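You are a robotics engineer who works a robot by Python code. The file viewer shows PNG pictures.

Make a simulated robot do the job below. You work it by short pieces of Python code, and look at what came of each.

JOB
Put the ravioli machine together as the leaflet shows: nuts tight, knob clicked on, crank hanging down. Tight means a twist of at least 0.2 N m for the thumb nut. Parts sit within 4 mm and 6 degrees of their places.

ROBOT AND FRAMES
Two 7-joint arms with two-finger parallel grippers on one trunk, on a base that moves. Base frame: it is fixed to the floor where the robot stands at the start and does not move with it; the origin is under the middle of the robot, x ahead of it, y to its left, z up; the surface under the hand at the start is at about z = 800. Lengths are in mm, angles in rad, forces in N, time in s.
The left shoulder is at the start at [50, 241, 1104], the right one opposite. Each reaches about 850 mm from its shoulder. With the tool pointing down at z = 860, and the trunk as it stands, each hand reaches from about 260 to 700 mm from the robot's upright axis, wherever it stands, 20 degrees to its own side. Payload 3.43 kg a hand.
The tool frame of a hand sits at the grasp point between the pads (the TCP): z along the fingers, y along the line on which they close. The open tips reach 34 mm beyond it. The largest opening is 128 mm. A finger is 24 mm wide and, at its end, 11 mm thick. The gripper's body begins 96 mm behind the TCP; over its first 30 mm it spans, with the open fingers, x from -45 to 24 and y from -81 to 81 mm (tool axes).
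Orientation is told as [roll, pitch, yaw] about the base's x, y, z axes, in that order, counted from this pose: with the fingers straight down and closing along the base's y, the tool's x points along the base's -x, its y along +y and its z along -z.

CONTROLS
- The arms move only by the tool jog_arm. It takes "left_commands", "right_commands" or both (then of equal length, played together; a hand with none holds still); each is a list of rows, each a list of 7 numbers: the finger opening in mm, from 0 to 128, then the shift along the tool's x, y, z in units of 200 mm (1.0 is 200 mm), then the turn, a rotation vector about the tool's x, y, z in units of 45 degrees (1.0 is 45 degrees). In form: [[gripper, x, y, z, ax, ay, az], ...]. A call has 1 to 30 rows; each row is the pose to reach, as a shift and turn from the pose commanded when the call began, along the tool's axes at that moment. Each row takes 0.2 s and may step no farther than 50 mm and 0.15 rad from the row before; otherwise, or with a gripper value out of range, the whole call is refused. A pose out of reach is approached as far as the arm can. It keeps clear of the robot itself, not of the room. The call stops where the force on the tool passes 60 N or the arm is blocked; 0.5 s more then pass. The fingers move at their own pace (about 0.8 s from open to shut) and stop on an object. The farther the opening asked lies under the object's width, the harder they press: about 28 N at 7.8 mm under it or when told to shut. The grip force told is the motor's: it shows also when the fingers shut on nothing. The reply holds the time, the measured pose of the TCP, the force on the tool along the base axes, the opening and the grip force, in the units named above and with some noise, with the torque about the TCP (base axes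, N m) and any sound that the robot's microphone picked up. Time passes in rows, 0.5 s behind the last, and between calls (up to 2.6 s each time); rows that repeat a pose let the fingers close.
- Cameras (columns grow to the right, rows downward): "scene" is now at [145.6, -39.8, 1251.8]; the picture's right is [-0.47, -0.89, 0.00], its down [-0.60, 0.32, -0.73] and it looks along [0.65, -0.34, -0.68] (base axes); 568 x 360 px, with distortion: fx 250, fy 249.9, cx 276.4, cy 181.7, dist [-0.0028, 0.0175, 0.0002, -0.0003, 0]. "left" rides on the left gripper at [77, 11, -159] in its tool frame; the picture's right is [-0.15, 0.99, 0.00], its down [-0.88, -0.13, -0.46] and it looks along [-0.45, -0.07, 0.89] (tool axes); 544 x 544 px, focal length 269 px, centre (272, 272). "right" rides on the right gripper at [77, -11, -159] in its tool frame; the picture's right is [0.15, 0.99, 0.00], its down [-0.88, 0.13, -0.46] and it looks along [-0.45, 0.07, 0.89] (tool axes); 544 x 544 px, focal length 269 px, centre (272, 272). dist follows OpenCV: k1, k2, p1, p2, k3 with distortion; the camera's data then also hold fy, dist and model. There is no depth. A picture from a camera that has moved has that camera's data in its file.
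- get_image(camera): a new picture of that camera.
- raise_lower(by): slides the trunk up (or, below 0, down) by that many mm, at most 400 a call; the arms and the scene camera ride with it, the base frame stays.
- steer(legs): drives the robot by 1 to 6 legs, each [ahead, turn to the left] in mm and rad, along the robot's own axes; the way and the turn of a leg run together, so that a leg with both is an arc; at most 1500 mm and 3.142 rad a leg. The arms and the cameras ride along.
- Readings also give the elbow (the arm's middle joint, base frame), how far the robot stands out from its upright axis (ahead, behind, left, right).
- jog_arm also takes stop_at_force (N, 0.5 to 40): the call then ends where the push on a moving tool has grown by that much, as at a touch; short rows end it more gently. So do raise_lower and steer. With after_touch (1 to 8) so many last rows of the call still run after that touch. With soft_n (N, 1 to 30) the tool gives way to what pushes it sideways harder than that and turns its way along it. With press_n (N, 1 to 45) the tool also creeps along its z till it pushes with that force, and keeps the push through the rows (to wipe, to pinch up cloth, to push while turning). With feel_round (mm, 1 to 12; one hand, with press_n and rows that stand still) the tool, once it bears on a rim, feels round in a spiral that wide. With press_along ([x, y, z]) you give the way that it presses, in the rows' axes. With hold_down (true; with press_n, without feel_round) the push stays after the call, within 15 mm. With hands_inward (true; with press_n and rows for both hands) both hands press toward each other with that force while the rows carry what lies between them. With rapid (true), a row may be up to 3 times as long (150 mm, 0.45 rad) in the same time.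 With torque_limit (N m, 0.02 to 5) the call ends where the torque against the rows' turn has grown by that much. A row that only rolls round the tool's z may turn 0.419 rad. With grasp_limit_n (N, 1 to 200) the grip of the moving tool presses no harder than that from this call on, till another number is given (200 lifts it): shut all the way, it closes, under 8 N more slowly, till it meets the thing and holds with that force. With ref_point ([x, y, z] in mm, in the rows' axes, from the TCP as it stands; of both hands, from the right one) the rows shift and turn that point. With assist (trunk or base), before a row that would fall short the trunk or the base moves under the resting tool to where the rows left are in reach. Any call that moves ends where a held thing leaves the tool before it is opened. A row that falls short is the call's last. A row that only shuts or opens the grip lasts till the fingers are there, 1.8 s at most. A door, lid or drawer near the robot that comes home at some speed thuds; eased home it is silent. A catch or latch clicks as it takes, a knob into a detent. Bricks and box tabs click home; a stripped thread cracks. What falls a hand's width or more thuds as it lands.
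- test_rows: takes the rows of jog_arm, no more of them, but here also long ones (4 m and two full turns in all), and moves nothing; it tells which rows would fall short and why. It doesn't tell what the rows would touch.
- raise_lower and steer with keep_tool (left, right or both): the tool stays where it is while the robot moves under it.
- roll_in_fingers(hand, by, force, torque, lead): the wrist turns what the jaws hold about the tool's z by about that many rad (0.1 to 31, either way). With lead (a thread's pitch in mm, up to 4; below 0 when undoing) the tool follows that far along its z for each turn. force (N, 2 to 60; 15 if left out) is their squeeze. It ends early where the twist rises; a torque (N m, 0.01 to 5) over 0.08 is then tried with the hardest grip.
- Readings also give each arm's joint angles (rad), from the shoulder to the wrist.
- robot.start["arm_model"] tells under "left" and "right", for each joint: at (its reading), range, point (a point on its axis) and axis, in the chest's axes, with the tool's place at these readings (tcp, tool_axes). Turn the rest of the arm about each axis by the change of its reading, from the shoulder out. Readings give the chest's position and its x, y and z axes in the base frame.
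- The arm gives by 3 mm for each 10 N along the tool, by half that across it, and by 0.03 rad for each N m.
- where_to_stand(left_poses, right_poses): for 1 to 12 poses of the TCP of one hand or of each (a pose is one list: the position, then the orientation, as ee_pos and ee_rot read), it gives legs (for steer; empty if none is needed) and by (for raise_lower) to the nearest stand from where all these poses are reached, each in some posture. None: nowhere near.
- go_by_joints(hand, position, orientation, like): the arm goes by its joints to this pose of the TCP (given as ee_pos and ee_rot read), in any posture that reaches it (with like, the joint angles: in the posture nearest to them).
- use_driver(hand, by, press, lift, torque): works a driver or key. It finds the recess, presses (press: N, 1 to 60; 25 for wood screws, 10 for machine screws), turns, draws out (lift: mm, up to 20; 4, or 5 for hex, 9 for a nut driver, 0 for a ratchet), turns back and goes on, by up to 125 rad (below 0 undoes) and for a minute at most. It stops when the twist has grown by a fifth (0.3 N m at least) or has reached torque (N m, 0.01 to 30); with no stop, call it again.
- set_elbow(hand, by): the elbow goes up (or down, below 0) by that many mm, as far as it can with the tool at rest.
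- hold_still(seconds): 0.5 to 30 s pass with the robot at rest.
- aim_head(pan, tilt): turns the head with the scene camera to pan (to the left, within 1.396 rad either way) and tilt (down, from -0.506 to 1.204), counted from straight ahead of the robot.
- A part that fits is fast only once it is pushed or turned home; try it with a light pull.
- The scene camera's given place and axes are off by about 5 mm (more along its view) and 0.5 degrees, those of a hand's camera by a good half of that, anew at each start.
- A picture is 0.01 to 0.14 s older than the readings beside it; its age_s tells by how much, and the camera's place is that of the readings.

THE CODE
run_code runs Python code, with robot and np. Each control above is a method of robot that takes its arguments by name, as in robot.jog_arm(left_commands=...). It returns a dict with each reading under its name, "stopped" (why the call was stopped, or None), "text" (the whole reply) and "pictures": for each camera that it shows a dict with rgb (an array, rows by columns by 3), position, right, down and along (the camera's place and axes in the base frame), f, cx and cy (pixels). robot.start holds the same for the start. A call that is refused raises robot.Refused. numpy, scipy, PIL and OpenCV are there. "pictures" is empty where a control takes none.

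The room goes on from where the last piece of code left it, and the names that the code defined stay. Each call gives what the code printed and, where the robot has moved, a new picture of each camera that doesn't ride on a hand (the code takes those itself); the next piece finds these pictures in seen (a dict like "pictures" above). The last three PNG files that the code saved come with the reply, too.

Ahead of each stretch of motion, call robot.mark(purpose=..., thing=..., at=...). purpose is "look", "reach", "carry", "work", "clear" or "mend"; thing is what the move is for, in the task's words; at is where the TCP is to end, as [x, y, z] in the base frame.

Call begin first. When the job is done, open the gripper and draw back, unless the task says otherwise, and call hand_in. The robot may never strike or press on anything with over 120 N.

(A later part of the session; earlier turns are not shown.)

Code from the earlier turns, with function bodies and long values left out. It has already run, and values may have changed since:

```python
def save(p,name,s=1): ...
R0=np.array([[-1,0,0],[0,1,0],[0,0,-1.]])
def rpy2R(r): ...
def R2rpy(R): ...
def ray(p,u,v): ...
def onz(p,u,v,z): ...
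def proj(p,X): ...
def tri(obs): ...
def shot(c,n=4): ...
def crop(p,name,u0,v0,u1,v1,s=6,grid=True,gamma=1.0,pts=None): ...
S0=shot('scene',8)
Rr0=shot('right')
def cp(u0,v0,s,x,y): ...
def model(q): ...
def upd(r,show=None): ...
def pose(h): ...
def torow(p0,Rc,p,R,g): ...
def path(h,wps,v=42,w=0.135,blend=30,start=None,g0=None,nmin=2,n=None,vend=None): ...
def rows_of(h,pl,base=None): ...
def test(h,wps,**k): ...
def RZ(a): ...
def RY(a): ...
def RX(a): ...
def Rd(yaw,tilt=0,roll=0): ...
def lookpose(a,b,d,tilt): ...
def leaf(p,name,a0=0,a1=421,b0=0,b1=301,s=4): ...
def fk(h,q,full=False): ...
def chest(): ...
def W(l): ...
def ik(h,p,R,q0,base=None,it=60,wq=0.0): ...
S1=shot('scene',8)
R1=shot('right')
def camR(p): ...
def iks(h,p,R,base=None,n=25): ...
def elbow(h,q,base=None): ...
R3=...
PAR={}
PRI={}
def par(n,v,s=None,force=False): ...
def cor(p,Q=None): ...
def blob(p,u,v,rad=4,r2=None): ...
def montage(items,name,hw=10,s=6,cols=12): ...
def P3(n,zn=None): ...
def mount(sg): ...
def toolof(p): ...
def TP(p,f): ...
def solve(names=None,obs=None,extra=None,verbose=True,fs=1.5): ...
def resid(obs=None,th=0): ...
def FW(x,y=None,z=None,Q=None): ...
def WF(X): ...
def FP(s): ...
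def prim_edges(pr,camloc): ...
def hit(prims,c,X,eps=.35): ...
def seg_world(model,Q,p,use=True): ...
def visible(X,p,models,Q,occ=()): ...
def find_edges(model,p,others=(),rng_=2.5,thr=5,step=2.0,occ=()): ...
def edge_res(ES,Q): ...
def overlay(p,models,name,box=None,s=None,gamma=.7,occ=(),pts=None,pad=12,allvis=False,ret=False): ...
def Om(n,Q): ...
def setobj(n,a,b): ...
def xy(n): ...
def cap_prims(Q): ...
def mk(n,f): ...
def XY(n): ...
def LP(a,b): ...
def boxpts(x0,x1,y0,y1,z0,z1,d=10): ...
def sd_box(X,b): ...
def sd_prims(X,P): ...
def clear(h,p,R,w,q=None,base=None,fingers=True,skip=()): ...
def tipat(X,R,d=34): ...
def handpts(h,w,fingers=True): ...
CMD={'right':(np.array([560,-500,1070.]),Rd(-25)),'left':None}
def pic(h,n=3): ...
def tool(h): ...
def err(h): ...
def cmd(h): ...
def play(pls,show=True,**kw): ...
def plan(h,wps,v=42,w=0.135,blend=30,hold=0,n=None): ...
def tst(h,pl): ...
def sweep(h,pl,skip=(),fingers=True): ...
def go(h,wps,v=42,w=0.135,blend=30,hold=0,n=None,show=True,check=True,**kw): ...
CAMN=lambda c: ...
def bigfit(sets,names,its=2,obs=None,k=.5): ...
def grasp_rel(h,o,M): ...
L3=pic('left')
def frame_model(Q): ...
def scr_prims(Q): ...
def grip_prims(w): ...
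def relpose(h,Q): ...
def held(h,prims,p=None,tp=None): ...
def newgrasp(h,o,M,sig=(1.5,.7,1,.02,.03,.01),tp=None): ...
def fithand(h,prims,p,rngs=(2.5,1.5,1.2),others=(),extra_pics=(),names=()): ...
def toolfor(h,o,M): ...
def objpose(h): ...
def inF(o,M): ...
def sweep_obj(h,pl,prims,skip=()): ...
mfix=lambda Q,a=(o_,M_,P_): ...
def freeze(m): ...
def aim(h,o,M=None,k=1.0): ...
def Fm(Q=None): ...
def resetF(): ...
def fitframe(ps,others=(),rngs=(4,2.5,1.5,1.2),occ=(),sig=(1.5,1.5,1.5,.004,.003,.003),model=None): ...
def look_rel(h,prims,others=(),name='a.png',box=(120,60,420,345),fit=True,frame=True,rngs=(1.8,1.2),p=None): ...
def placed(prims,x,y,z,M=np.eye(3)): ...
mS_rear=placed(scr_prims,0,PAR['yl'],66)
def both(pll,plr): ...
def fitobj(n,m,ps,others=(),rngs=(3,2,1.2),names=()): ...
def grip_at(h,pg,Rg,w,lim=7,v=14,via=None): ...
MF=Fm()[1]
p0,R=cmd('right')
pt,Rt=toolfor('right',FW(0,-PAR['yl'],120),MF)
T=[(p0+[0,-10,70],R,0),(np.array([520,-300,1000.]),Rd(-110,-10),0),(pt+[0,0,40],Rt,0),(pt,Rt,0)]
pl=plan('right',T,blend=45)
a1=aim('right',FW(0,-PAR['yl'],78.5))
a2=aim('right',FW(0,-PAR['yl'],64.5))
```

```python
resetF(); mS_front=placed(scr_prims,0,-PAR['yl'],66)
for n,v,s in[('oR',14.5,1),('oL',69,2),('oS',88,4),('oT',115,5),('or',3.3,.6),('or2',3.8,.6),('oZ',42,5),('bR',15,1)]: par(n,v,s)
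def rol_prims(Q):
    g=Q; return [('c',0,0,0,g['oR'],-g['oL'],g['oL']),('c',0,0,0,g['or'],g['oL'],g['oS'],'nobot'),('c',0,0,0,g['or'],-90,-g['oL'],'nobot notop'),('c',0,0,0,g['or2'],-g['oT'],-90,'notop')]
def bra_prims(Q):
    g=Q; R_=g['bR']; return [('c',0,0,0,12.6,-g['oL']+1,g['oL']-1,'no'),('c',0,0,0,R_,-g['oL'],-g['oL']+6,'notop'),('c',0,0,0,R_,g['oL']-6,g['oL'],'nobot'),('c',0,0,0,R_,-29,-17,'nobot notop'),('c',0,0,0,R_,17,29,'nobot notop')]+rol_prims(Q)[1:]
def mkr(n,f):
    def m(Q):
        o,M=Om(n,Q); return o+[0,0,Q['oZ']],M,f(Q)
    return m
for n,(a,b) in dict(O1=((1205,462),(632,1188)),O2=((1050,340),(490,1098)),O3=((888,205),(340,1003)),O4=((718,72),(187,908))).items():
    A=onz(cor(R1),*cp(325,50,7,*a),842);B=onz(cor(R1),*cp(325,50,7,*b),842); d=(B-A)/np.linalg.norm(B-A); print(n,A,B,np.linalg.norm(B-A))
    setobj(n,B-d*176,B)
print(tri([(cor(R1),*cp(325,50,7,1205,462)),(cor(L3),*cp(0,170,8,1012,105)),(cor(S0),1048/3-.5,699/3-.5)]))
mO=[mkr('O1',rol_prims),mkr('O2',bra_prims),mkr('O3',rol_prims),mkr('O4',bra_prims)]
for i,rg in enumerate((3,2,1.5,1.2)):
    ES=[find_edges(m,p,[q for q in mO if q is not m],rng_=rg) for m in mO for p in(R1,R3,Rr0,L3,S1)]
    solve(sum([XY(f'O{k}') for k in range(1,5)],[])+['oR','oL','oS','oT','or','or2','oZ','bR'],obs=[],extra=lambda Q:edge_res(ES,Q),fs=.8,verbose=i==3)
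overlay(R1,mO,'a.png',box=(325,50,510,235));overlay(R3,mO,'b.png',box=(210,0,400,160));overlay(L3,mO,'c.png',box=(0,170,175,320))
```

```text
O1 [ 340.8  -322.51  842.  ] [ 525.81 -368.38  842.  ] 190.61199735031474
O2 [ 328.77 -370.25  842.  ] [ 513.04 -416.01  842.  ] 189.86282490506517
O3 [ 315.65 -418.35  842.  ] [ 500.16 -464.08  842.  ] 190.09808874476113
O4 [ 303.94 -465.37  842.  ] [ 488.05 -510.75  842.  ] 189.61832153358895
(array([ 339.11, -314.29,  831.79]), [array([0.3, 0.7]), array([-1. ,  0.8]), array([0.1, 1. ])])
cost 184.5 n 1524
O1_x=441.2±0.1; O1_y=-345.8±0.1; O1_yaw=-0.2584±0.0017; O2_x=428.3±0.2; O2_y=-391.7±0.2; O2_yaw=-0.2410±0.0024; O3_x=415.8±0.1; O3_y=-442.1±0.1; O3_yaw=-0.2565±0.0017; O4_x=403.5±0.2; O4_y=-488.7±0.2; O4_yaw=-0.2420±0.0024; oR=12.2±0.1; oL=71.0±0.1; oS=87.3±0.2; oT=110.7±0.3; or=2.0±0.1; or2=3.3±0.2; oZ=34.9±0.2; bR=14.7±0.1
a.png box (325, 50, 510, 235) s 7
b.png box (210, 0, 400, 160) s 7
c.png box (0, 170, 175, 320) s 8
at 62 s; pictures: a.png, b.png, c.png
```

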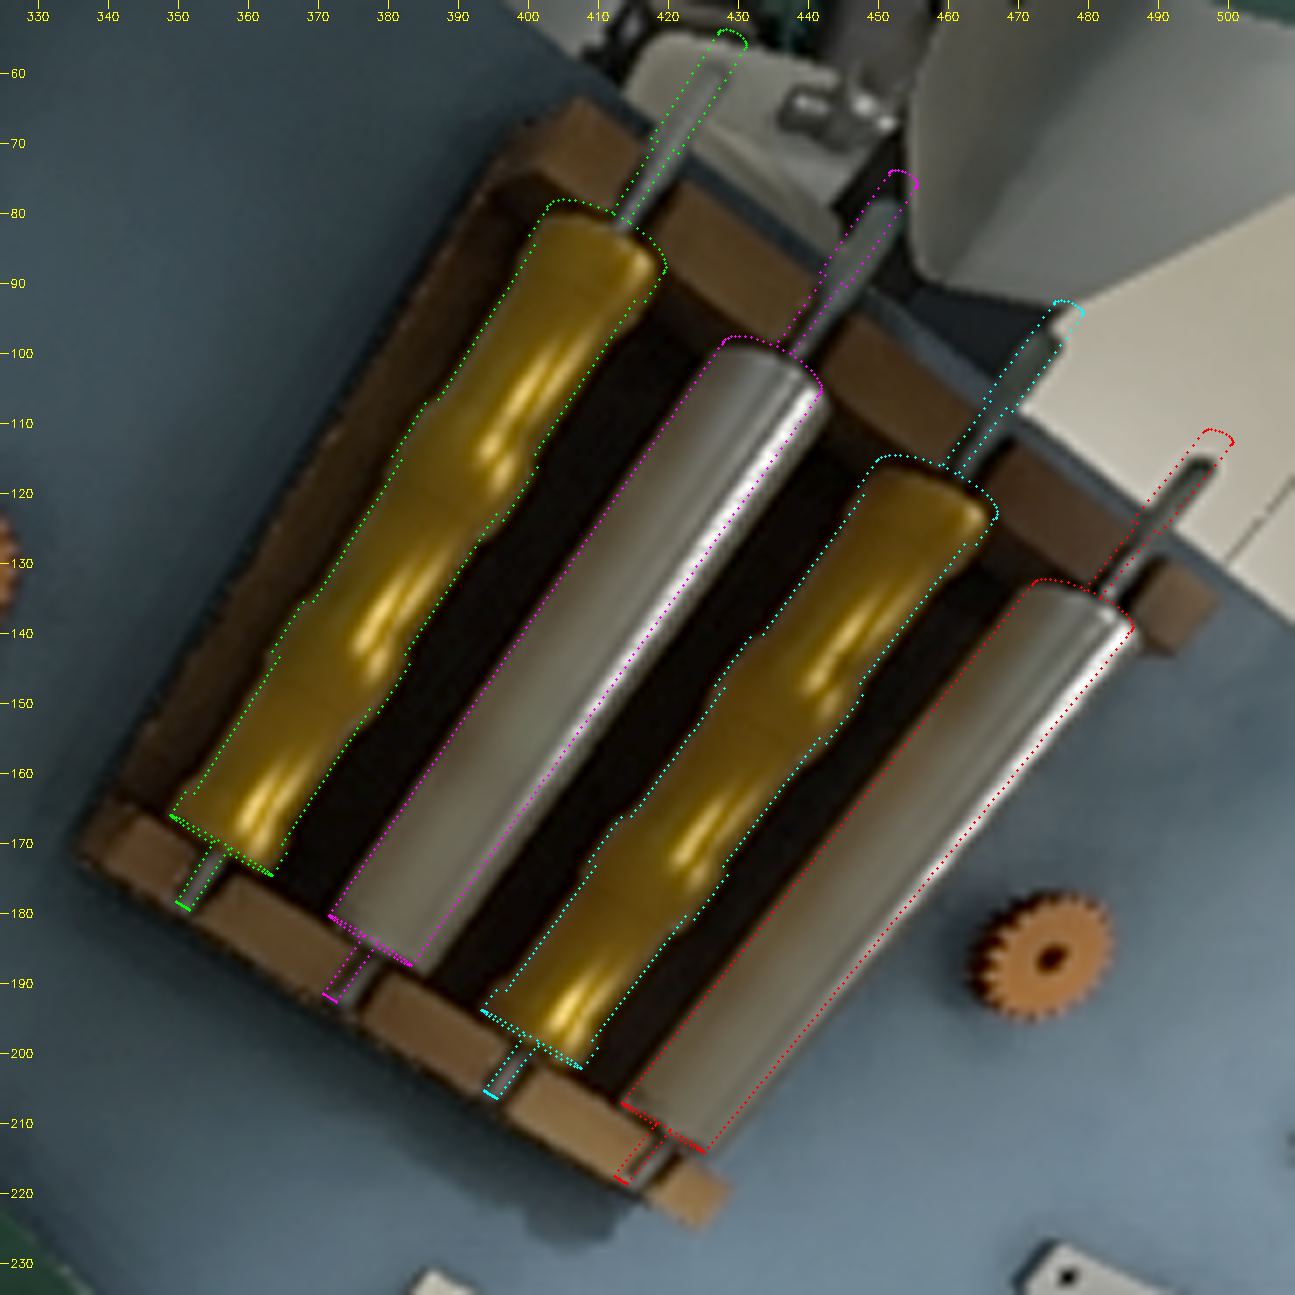

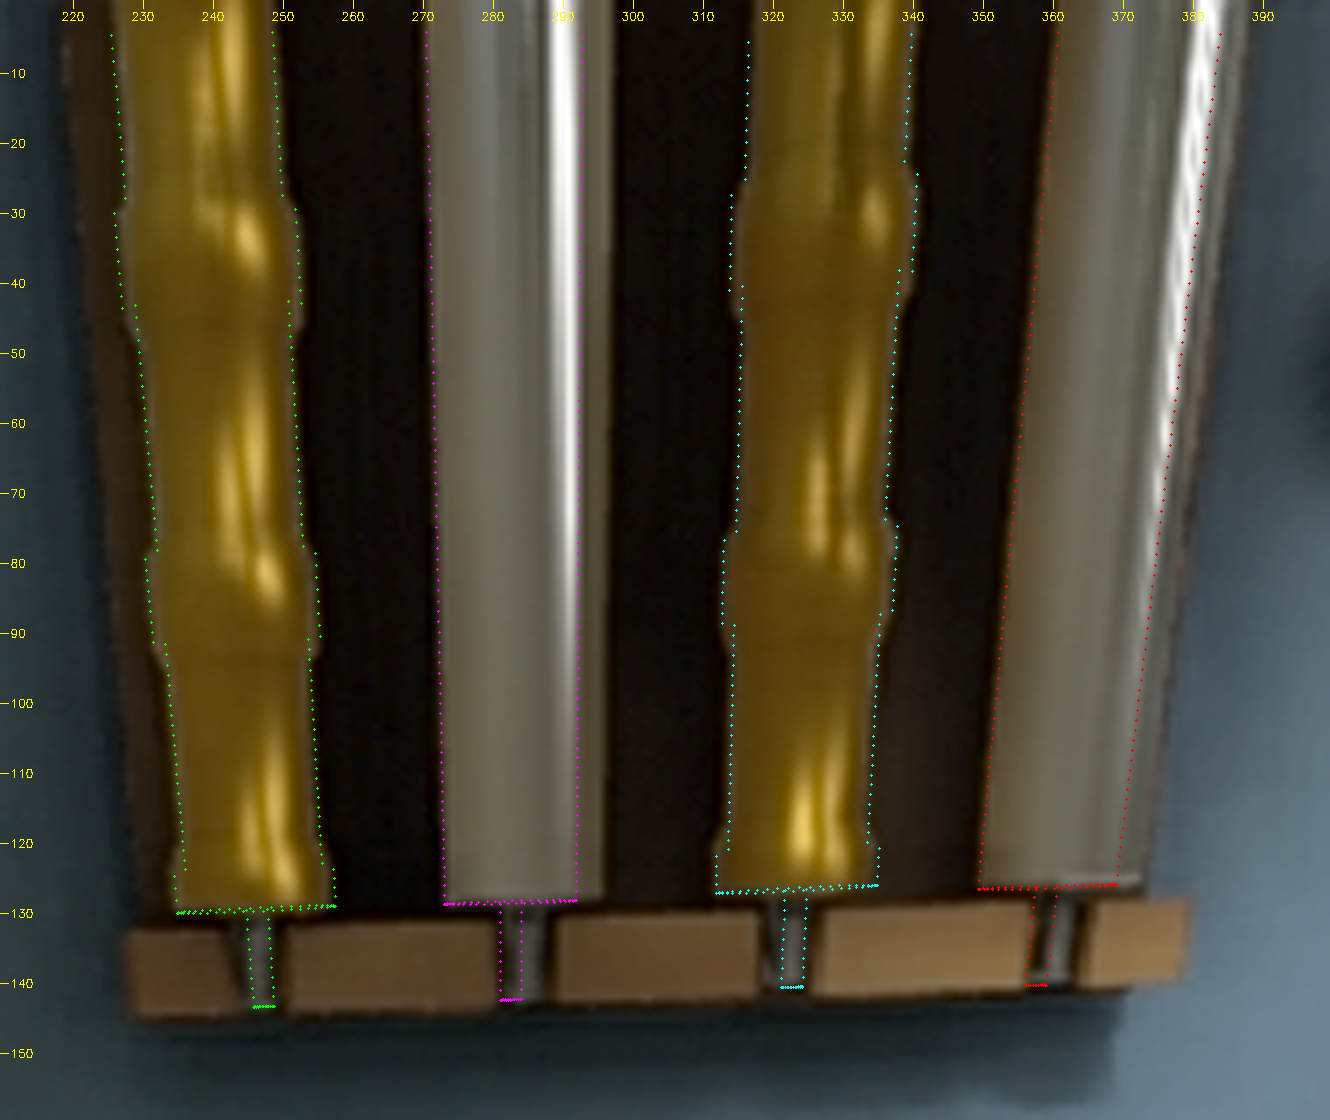

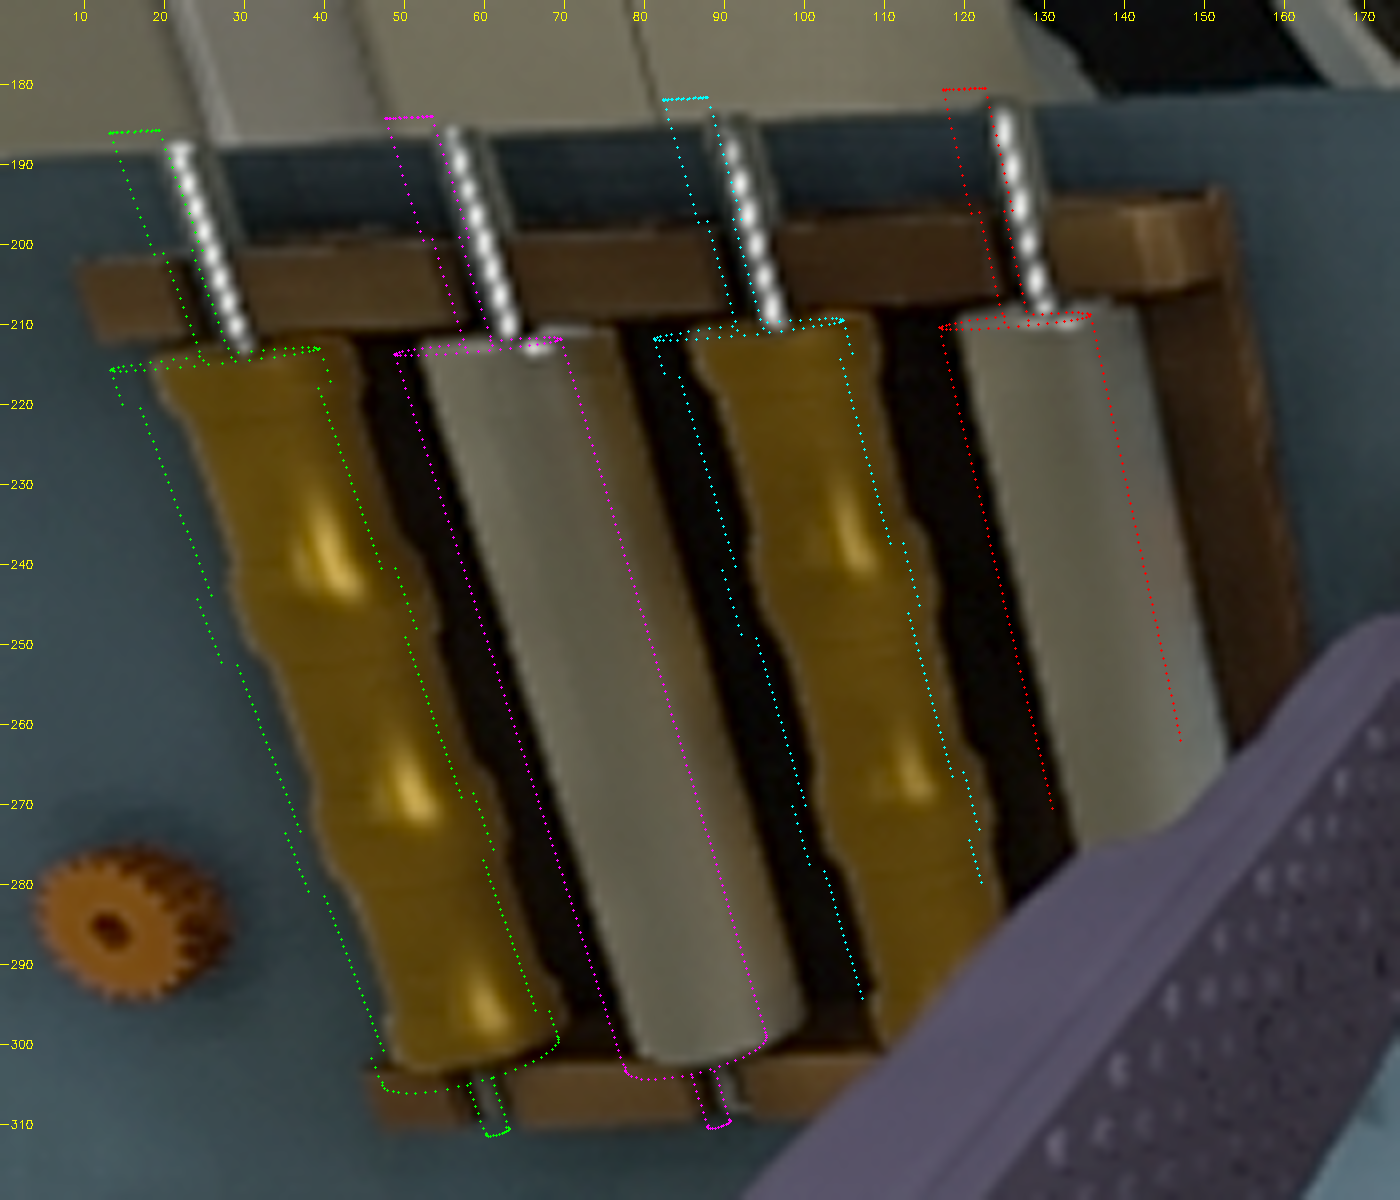

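```python
def clipped(p,c=115):
    q={k:v for k,v in p.items() if k!='_g'}; q['rgb']=np.minimum(p['rgb'],c); return q
for n,v,s in[('oR',14.8,.3),('oL',70,1),('oS',87,2),('oT',107,3),('or',3,.3),('or2',3,.3),('oZ',31,3),('bR',14.8,.3)]: par(n,v,s,True)
for n,(a,b) in dict(O1=((1205,462),(632,1188)),O2=((1050,340),(490,1098)),O3=((888,205),(340,1003)),O4=((718,72),(187,908))).items():
    A=onz(cor(R1),*cp(325,50,7,*a),831);B=onz(cor(R1),*cp(325,50,7,*b),831); d=(B-A)/np.linalg.norm(B-A)
    setobj(n,B-d*174,B)
CP=[clipped(p,110) for p in(R1,R3,Rr0,S1)]
for i,rg in enumerate((2,1.5,1.2)):
    ES=[find_edges(m,p,[q for q in mO if q is not m],rng_=rg) for m in mO for p in CP]
    solve(sum([XY(f'O{k}') for k in range(1,5)],[])+['oR','oL','oS','oT','or','or2','oZ','bR'],obs=[],extra=lambda Q:edge_res(ES,Q),fs=.8,verbose=i==2)
overlay(R1,mO,'a.png',box=(325,50,510,235));overlay(S1,mO,'b.png',box=(200,245,360,360));overlay(L3,mO,'c.png',box=(0,170,175,320))
```

```text
cost 145.1 n 1706
O1_x=442.2±0.1; O1_y=-342.8±0.1; O1_yaw=-0.2585±0.0017; O2_x=429.3±0.2; O2_y=-390.8±0.2; O2_yaw=-0.2605±0.0024; O3_x=417.0±0.1; O3_y=-439.4±0.1; O3_yaw=-0.2578±0.0015; O4_x=404.2±0.1; O4_y=-488.4±0.2; O4_yaw=-0.2568±0.0024; oR=14.5±0.0; oL=70.4±0.1; oS=87.1±0.2; oT=108.3±0.3; or=3.0±0.1; or2=3.1±0.2; oZ=30.8±0.2; bR=14.7±0.1
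a.png box (325, 50, 510, 235) s 7
b.png box (200, 245, 360, 360) s 8
c.png box (0, 170, 175, 320) s 8
at 62 s; pictures: a.png, b.png, c.png
```

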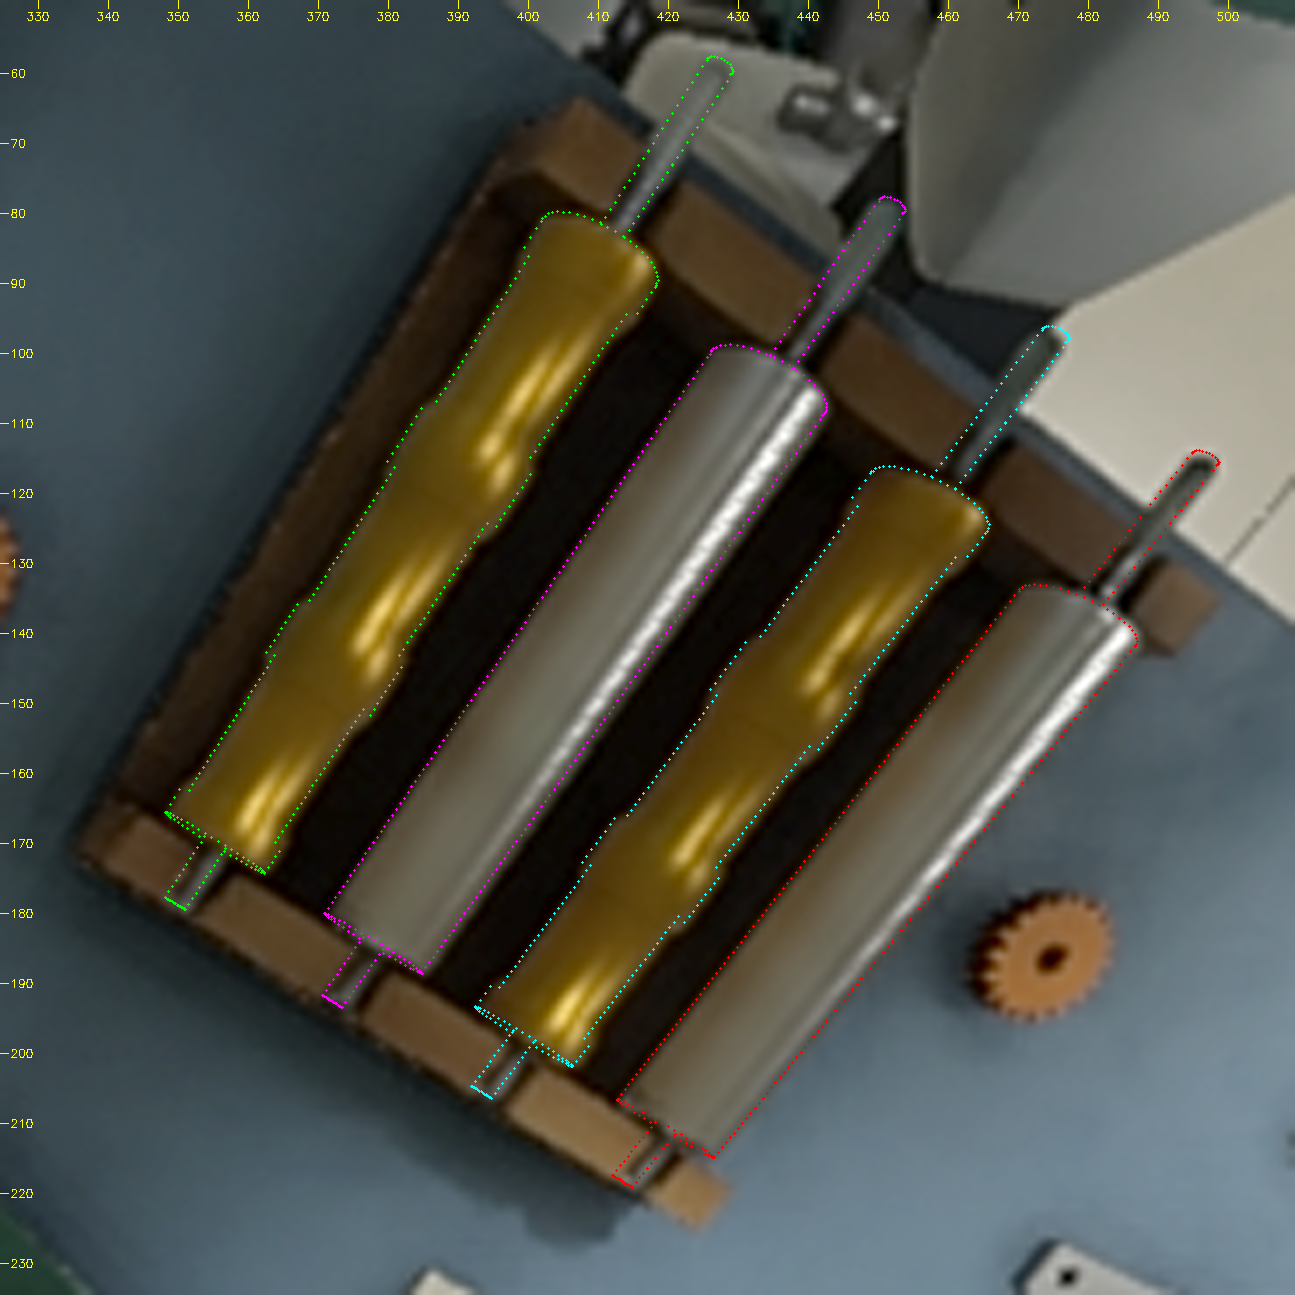

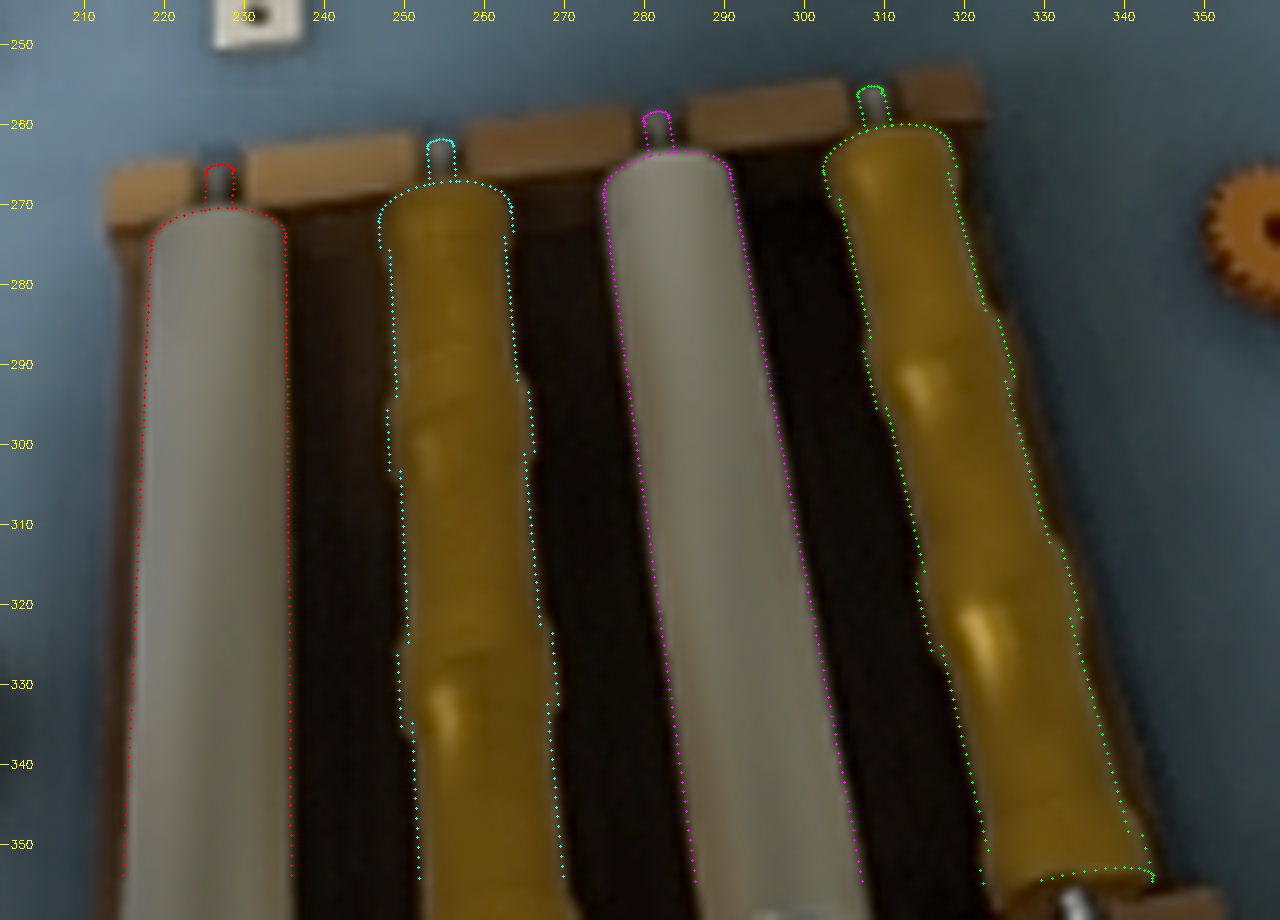

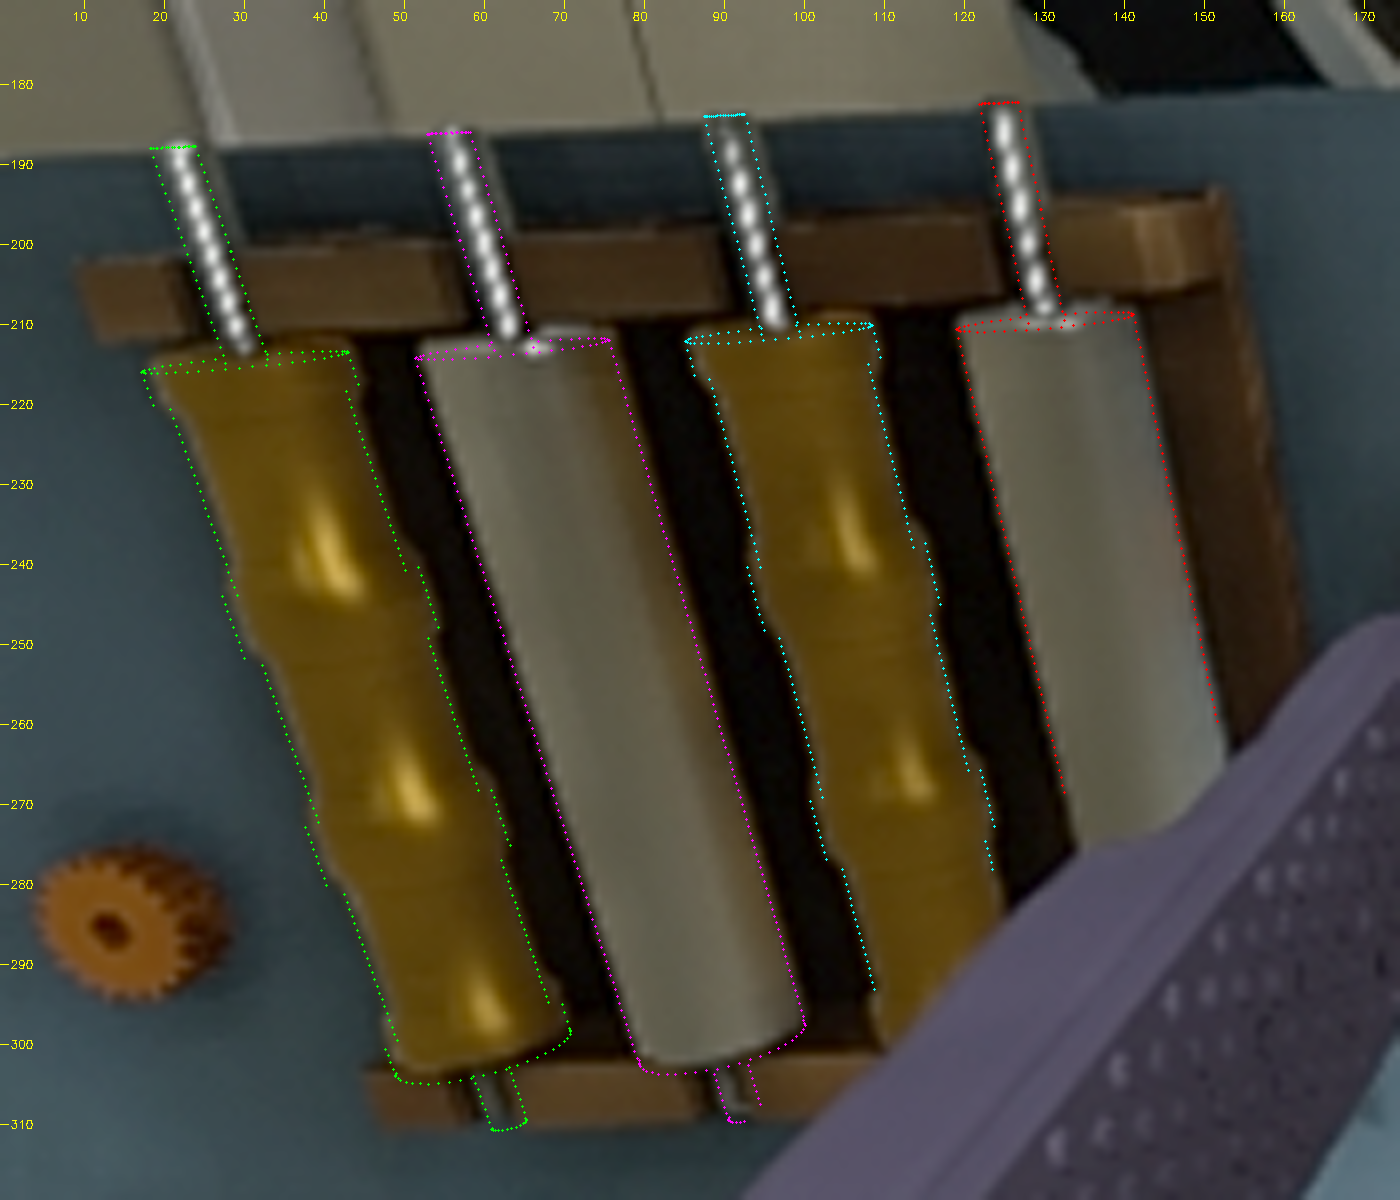

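```python
def rolpick(n,e):
    R=Rd(np.degrees(PAR[n+'_yaw'])); return tipat([*xy(n),800+PAR['oZ']-e],R),R
def rolplace(y,al,e,z=107):
    MF=Fm()[1]; R=MF@RX(al)@R0; return FW(0,y,z)-R[:,2]*(34-e),R
p0,R=cmd('right'); up=(p0+[0,0,100],R,38)
def poses_ok(h,lst):
    pl=plan(h,lst,v=48,w=.145); return tst(h,pl)
for n,y,al in[('O1',-19,0),('O3',-49.6,45),('O2',19,-28),('O4',49.6,-25)]:
    pg,Rg=rolpick(n,6); pp,Rp=rolplace(y,al,6)
    print(n,pg,pp,Rp[:,2])
    print('  ',poses_ok('right',[up,(pg+[20,-20,110],Rg,38),(pg,Rg,38)]))
    print('  ',poses_ok('right',[up,(pp+[0,0,40],Rp,38),(pp,Rp,38)]))
```

```text
O1 [ 442.16 -342.76  858.77] [ 622.04 -592.74  935.  ] [ 0.  0. -1.]
   every row is in reach
   every row is in reach
O3 [ 417.04 -439.42  858.77] [ 578.39 -567.53  926.8 ] [ 0.61 -0.35 -0.71]
   every row is in reach
   every row is in reach
O2 [ 429.25 -390.78  858.77] [ 666.32 -618.33  931.72] [-0.41  0.23 -0.88]
   every row is in reach
   every row is in reach
O4 [ 404.21 -488.43  858.77] [ 691.68 -632.97  932.38] [-0.37  0.21 -0.91]
   right hand would fall short: row 17, 18, 19 (row 17: joint 4 at its end (1 is at the shoulder); short by 13.0 mm and 0.0 rad; the last pose is in reach with the trunk moved by -100.0 mm; with assist the robot looks for a place from which the rows are in reach)
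   every row is in reach
at 62 s; pictures: scene
```

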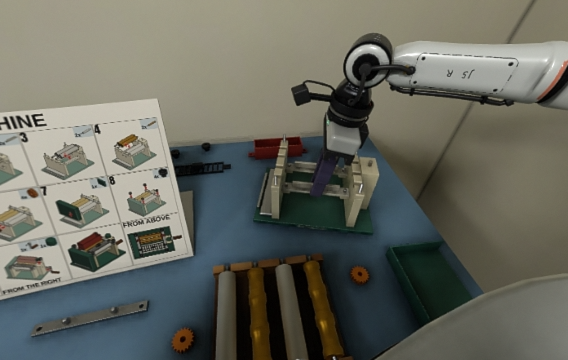

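```python
p0,R=cmd('right')
robot.mark(purpose='clear',thing='second scraper bar',at=list(p0+[0,0,100]))
play({'right':[(p0,R,37)]},show=False)
pg,Rg=rolpick('O1',9)
robot.mark(purpose='reach',thing='steel roller',at=list(pg))
T=[(p0+[0,0,100],R,37),(pg+[25,-25,125],Rd(-30),39),(pg+[0,0,40],Rg,39)]
pl=plan('right',T,blend=45); print(len(pl),sweep('right',pl))
go('right',T,blend=45)
R19=pic('right'); fitobj('O1',mO[0],[clipped(R19,110)],others=mO[1:],rngs=(2.5,1.5,1.2),names=['oR','oL','oS','oT','or','or2']); overlay(R19,mO,'a.png',box=(150,60,400,345))
```

```text
18 {'leaflet': 136.6, 'lstand': 136.3, 'frame': 37.4, 'wall': 261.8, 'table': 60.8}
R t 66.5 p [440.6, -342.3, 894.6] r [-0.005, 0.0, -0.256] F [-0.5, -0.3, -0.8] T [-0.03, 0.0, 0.01] w 39.3 g 0.1 stop: None
   > right joints allow a turn about the tool's z of: [5.061, -1.92]
   err [ 0.47 -0.08  1.3 ] [-4.48 -0.46  0.32]
cost 15.6 n 261
O1_x=442.4±0.2; O1_y=-342.7±0.1; O1_yaw=-0.2540±0.0010; oR=14.7±0.1; oL=70.8±0.2; oS=87.6±0.5; oT=107.5±0.3; or=2.5±0.2; or2=3.8±0.1
a.png box (150, 60, 400, 345) s 4
at 66 s; pictures: scene, a.png
```

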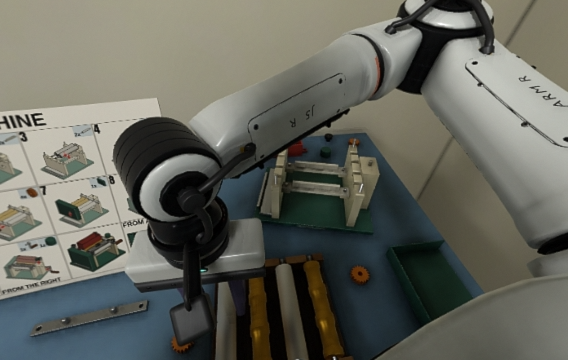

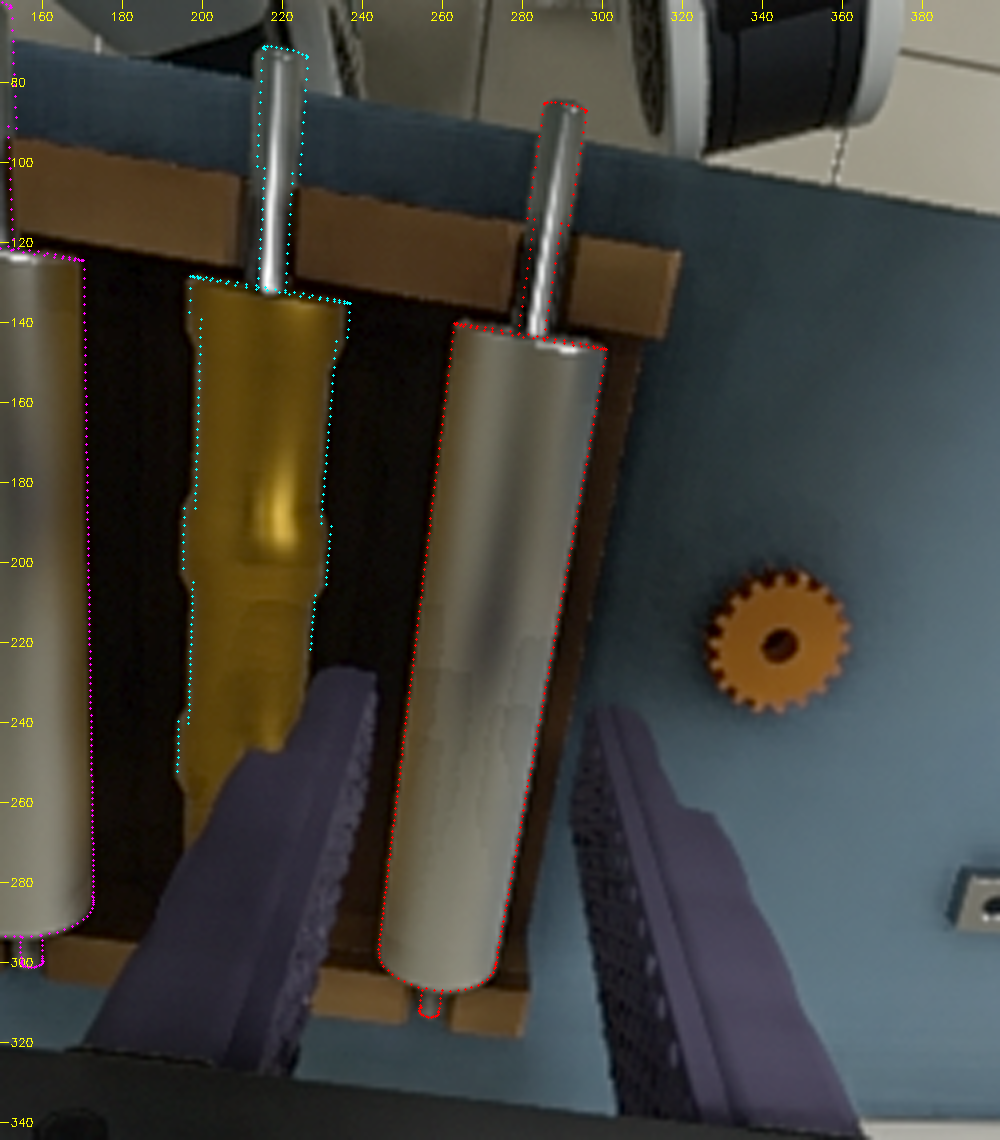

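```python
PAR['or']=PAR['or2']=3.8
def rolgrasp(n,prims,sig=(1.5,1.2,1,1e-4,.004,.006)):
    o,M=Om(n,PAR); newgrasp('right',o+[0,0,PAR['oZ']],M,sig=sig,tp=CMD['right'])
pg,Rg=rolpick('O1',9)
grip_at('right',pg,Rg,39,lim=20,v=16)
rolgrasp('O1',rol_prims); R20=clipped(pic('right'),110); m=fithand('right',rol_prims,R20); overlay(R20,[m],'a.png',pad=30); print(relpose('right',PAR))
resetF(); MF=Fm()[1]; p0,R=cmd('right')
pt,Rt=toolfor('right',FW(-.6,-19,131),MF)
T=[(p0+[0,0,70],R,0),(p0+[40,-50,135],Rd(-40),0),(pt+[-10,5,40],Rt,0),(pt,Rt,0)]
pl=plan('right',T,blend=40); print(len(pl),sweep('right',pl),sweep_obj('right',pl[:-2],rol_prims),tst('right',pl))
```

```text
R t 68.9 p [442.1, -343.1, 856.2] r [-0.002, 0.0, -0.251] F [-0.3, -0.4, -0.8] T [0.0, 0.0, -0.04] w 28.4 g 16.7 stop: None
   > right joints allow a turn about the tool's z of: [4.014, -1.92]
   err [ 1.04  0.   -0.22] [-1.09 -0.56  0.95]
cost 10.6 n 227
H_x=0.4±0.1; H_y=0.2±0.1; H_z=0.6±0.5; H_r0=-0.0000±0.0001; H_r1=-0.0001±0.0033; H_r2=0.0014±0.0009
a.png box (209, 43, 338, 361) s 4
(array([ 0.41,  0.22, 25.61]), array([[-1., -0.,  0.],
       [-0.,  1.,  0.],
       [-0., -0., -1.]]))
18 {'leaflet': 134.3, 'lstand': 134.6, 'frame': 44.4, 'wall': 236.9, 'table': 31.5} {'leaflet': 84.2, 'lstand': 83.8, 'frame': 23.7, 'wall': 289.6, 'table': 25.1} every row is in reach
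at 69 s; pictures: scene, a.png
```

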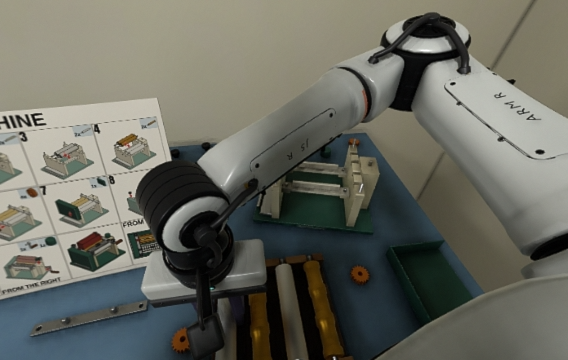

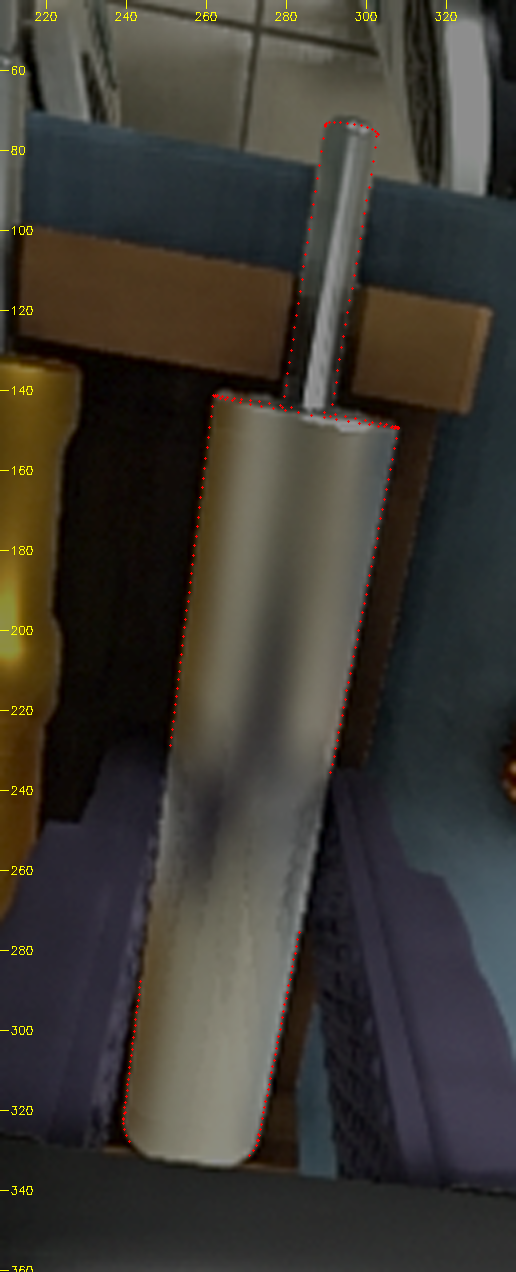

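```python
robot.mark(purpose='carry',thing='steel roller',at=list(pt-[0,0,24]))
go('right',T,blend=40,grasp_limit_n=28)
def loosen(**k):
    for n,s in k.items(): PRI[n]=(PAR[n],s)
loosen(H_r1=.03,H_x=2)
def look_rol(prims,others,name='a.png',box=(120,30,420,345)):
    p=pic('right'); resetF()
    m=fithand('right',prims,clipped(p,115),rngs=(2.2,1.5,1.2))
    fitframe([p],[freeze(m),*others])
    o,M,_=m(PAR); print('part in frame',WF(o),'ends',WF(o+M@[-81,0,0]),WF(o+M@[81,0,0]))
    overlay(p,[frame_model,m,*others],name,box=box); return p
R21=look_rol(rol_prims,[mS_rear,mS_front])
```

```text
R t 73.1 p [624.7, -592.7, 955.7] r [0.002, 0.001, -2.087] F [0.8, -0.7, -2.5] T [-0.01, -0.04, -0.01] w 28.2 g 28.2 stop: None
   > right joints allow a turn about the tool's z of: [3.316, -2.793]
   err [ 2.99  0.68 -0.86] [0.98 0.85 4.77]
cost 11.0 n 190
H_x=1.1±0.1; H_y=0.3±0.1; H_z=1.5±0.6; H_r0=-0.0000±0.0001; H_r1=-0.0130±0.0073; H_r2=0.0012±0.0013
frame shift [0.45 0.47 0.7  0.77 0.37 0.81] med res [(673, np.float64(0.2))]
part in frame [ -2.81 -16.86 128.51] ends [-83.8  -17.2  127.43] [ 78.18 -16.51 129.59]
a.png box (120, 30, 420, 345) s 4
at 73 s; pictures: scene, a.png
```

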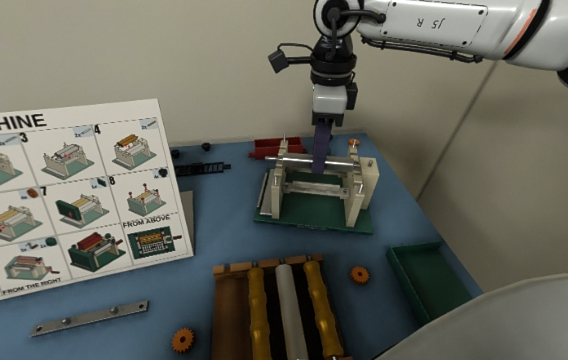

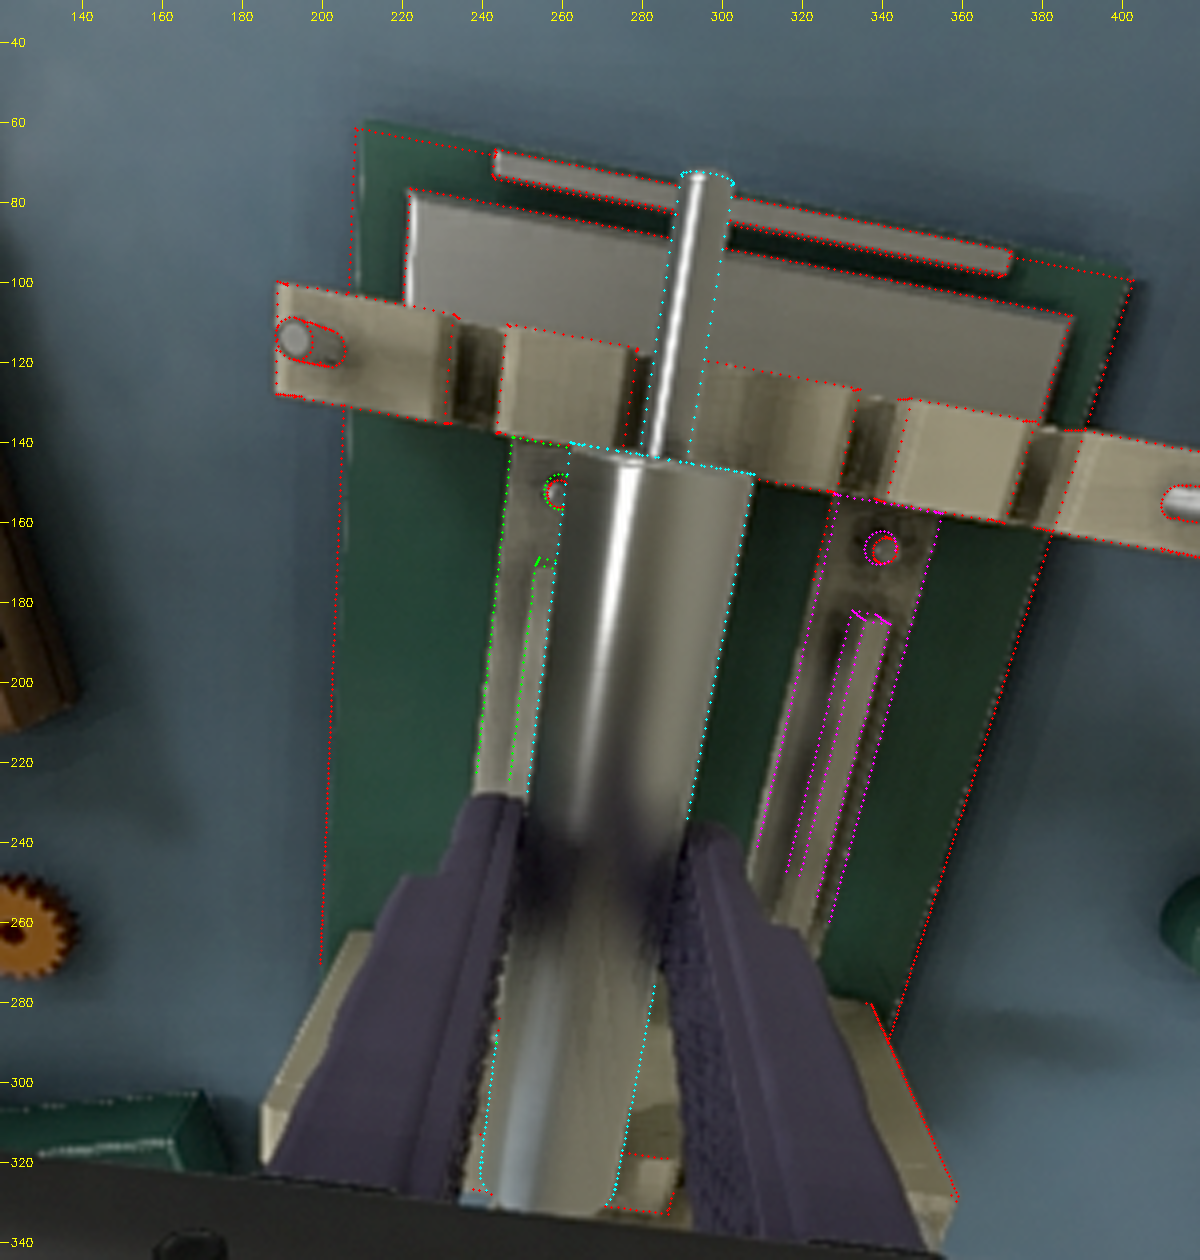

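```python
def rol_down(y,al=0,x=-.5,zend=103.5,zmid=None,k=.95,f=5):
    M=Fm()[1]@RX(al); z0=WF(objpose('right')[0])[2]
    a1=aim('right',FW(x,y,zmid or z0-2),M,k=k); a2=aim('right',FW(x,y,zend),M,k=k)
    return go('right',[(*a1,0),(*a2,0)],v=3.5,blend=1,stop_at_force=f)
PAR['H_r1']*=.5
rol_down(-19)
R22=look_rol(rol_prims,[mS_rear,mS_front])
```

```text
R t 75.3 p [620.5, -593.9, 931.2] r [0.002, 0.01, -2.092] F [2.4, -1.6, -1.0] T [-0.08, -0.04, 0.13] w 28.2 g 27.4 stop: None
   > right joints allow a turn about the tool's z of: [3.316, -2.793]
   err [ 0.87  1.1  -0.38] [ 1.67 -0.24  2.8 ]
cost 9.1 n 208
H_x=1.2±0.1; H_y=0.3±0.1; H_z=1.4±0.5; H_r0=-0.0000±0.0001; H_r1=-0.0142±0.0065; H_r2=0.0020±0.0011
frame shift [-1.41  0.59  0.14  0.4   1.66  0.36] med res [(824, np.float64(0.15))]
part in frame [ -0.83 -19.27 104.62] ends [-81.83 -19.09 104.13] [ 80.16 -19.45 105.11]
a.png box (120, 30, 420, 345) s 4
at 75 s; pictures: scene, a.png
```

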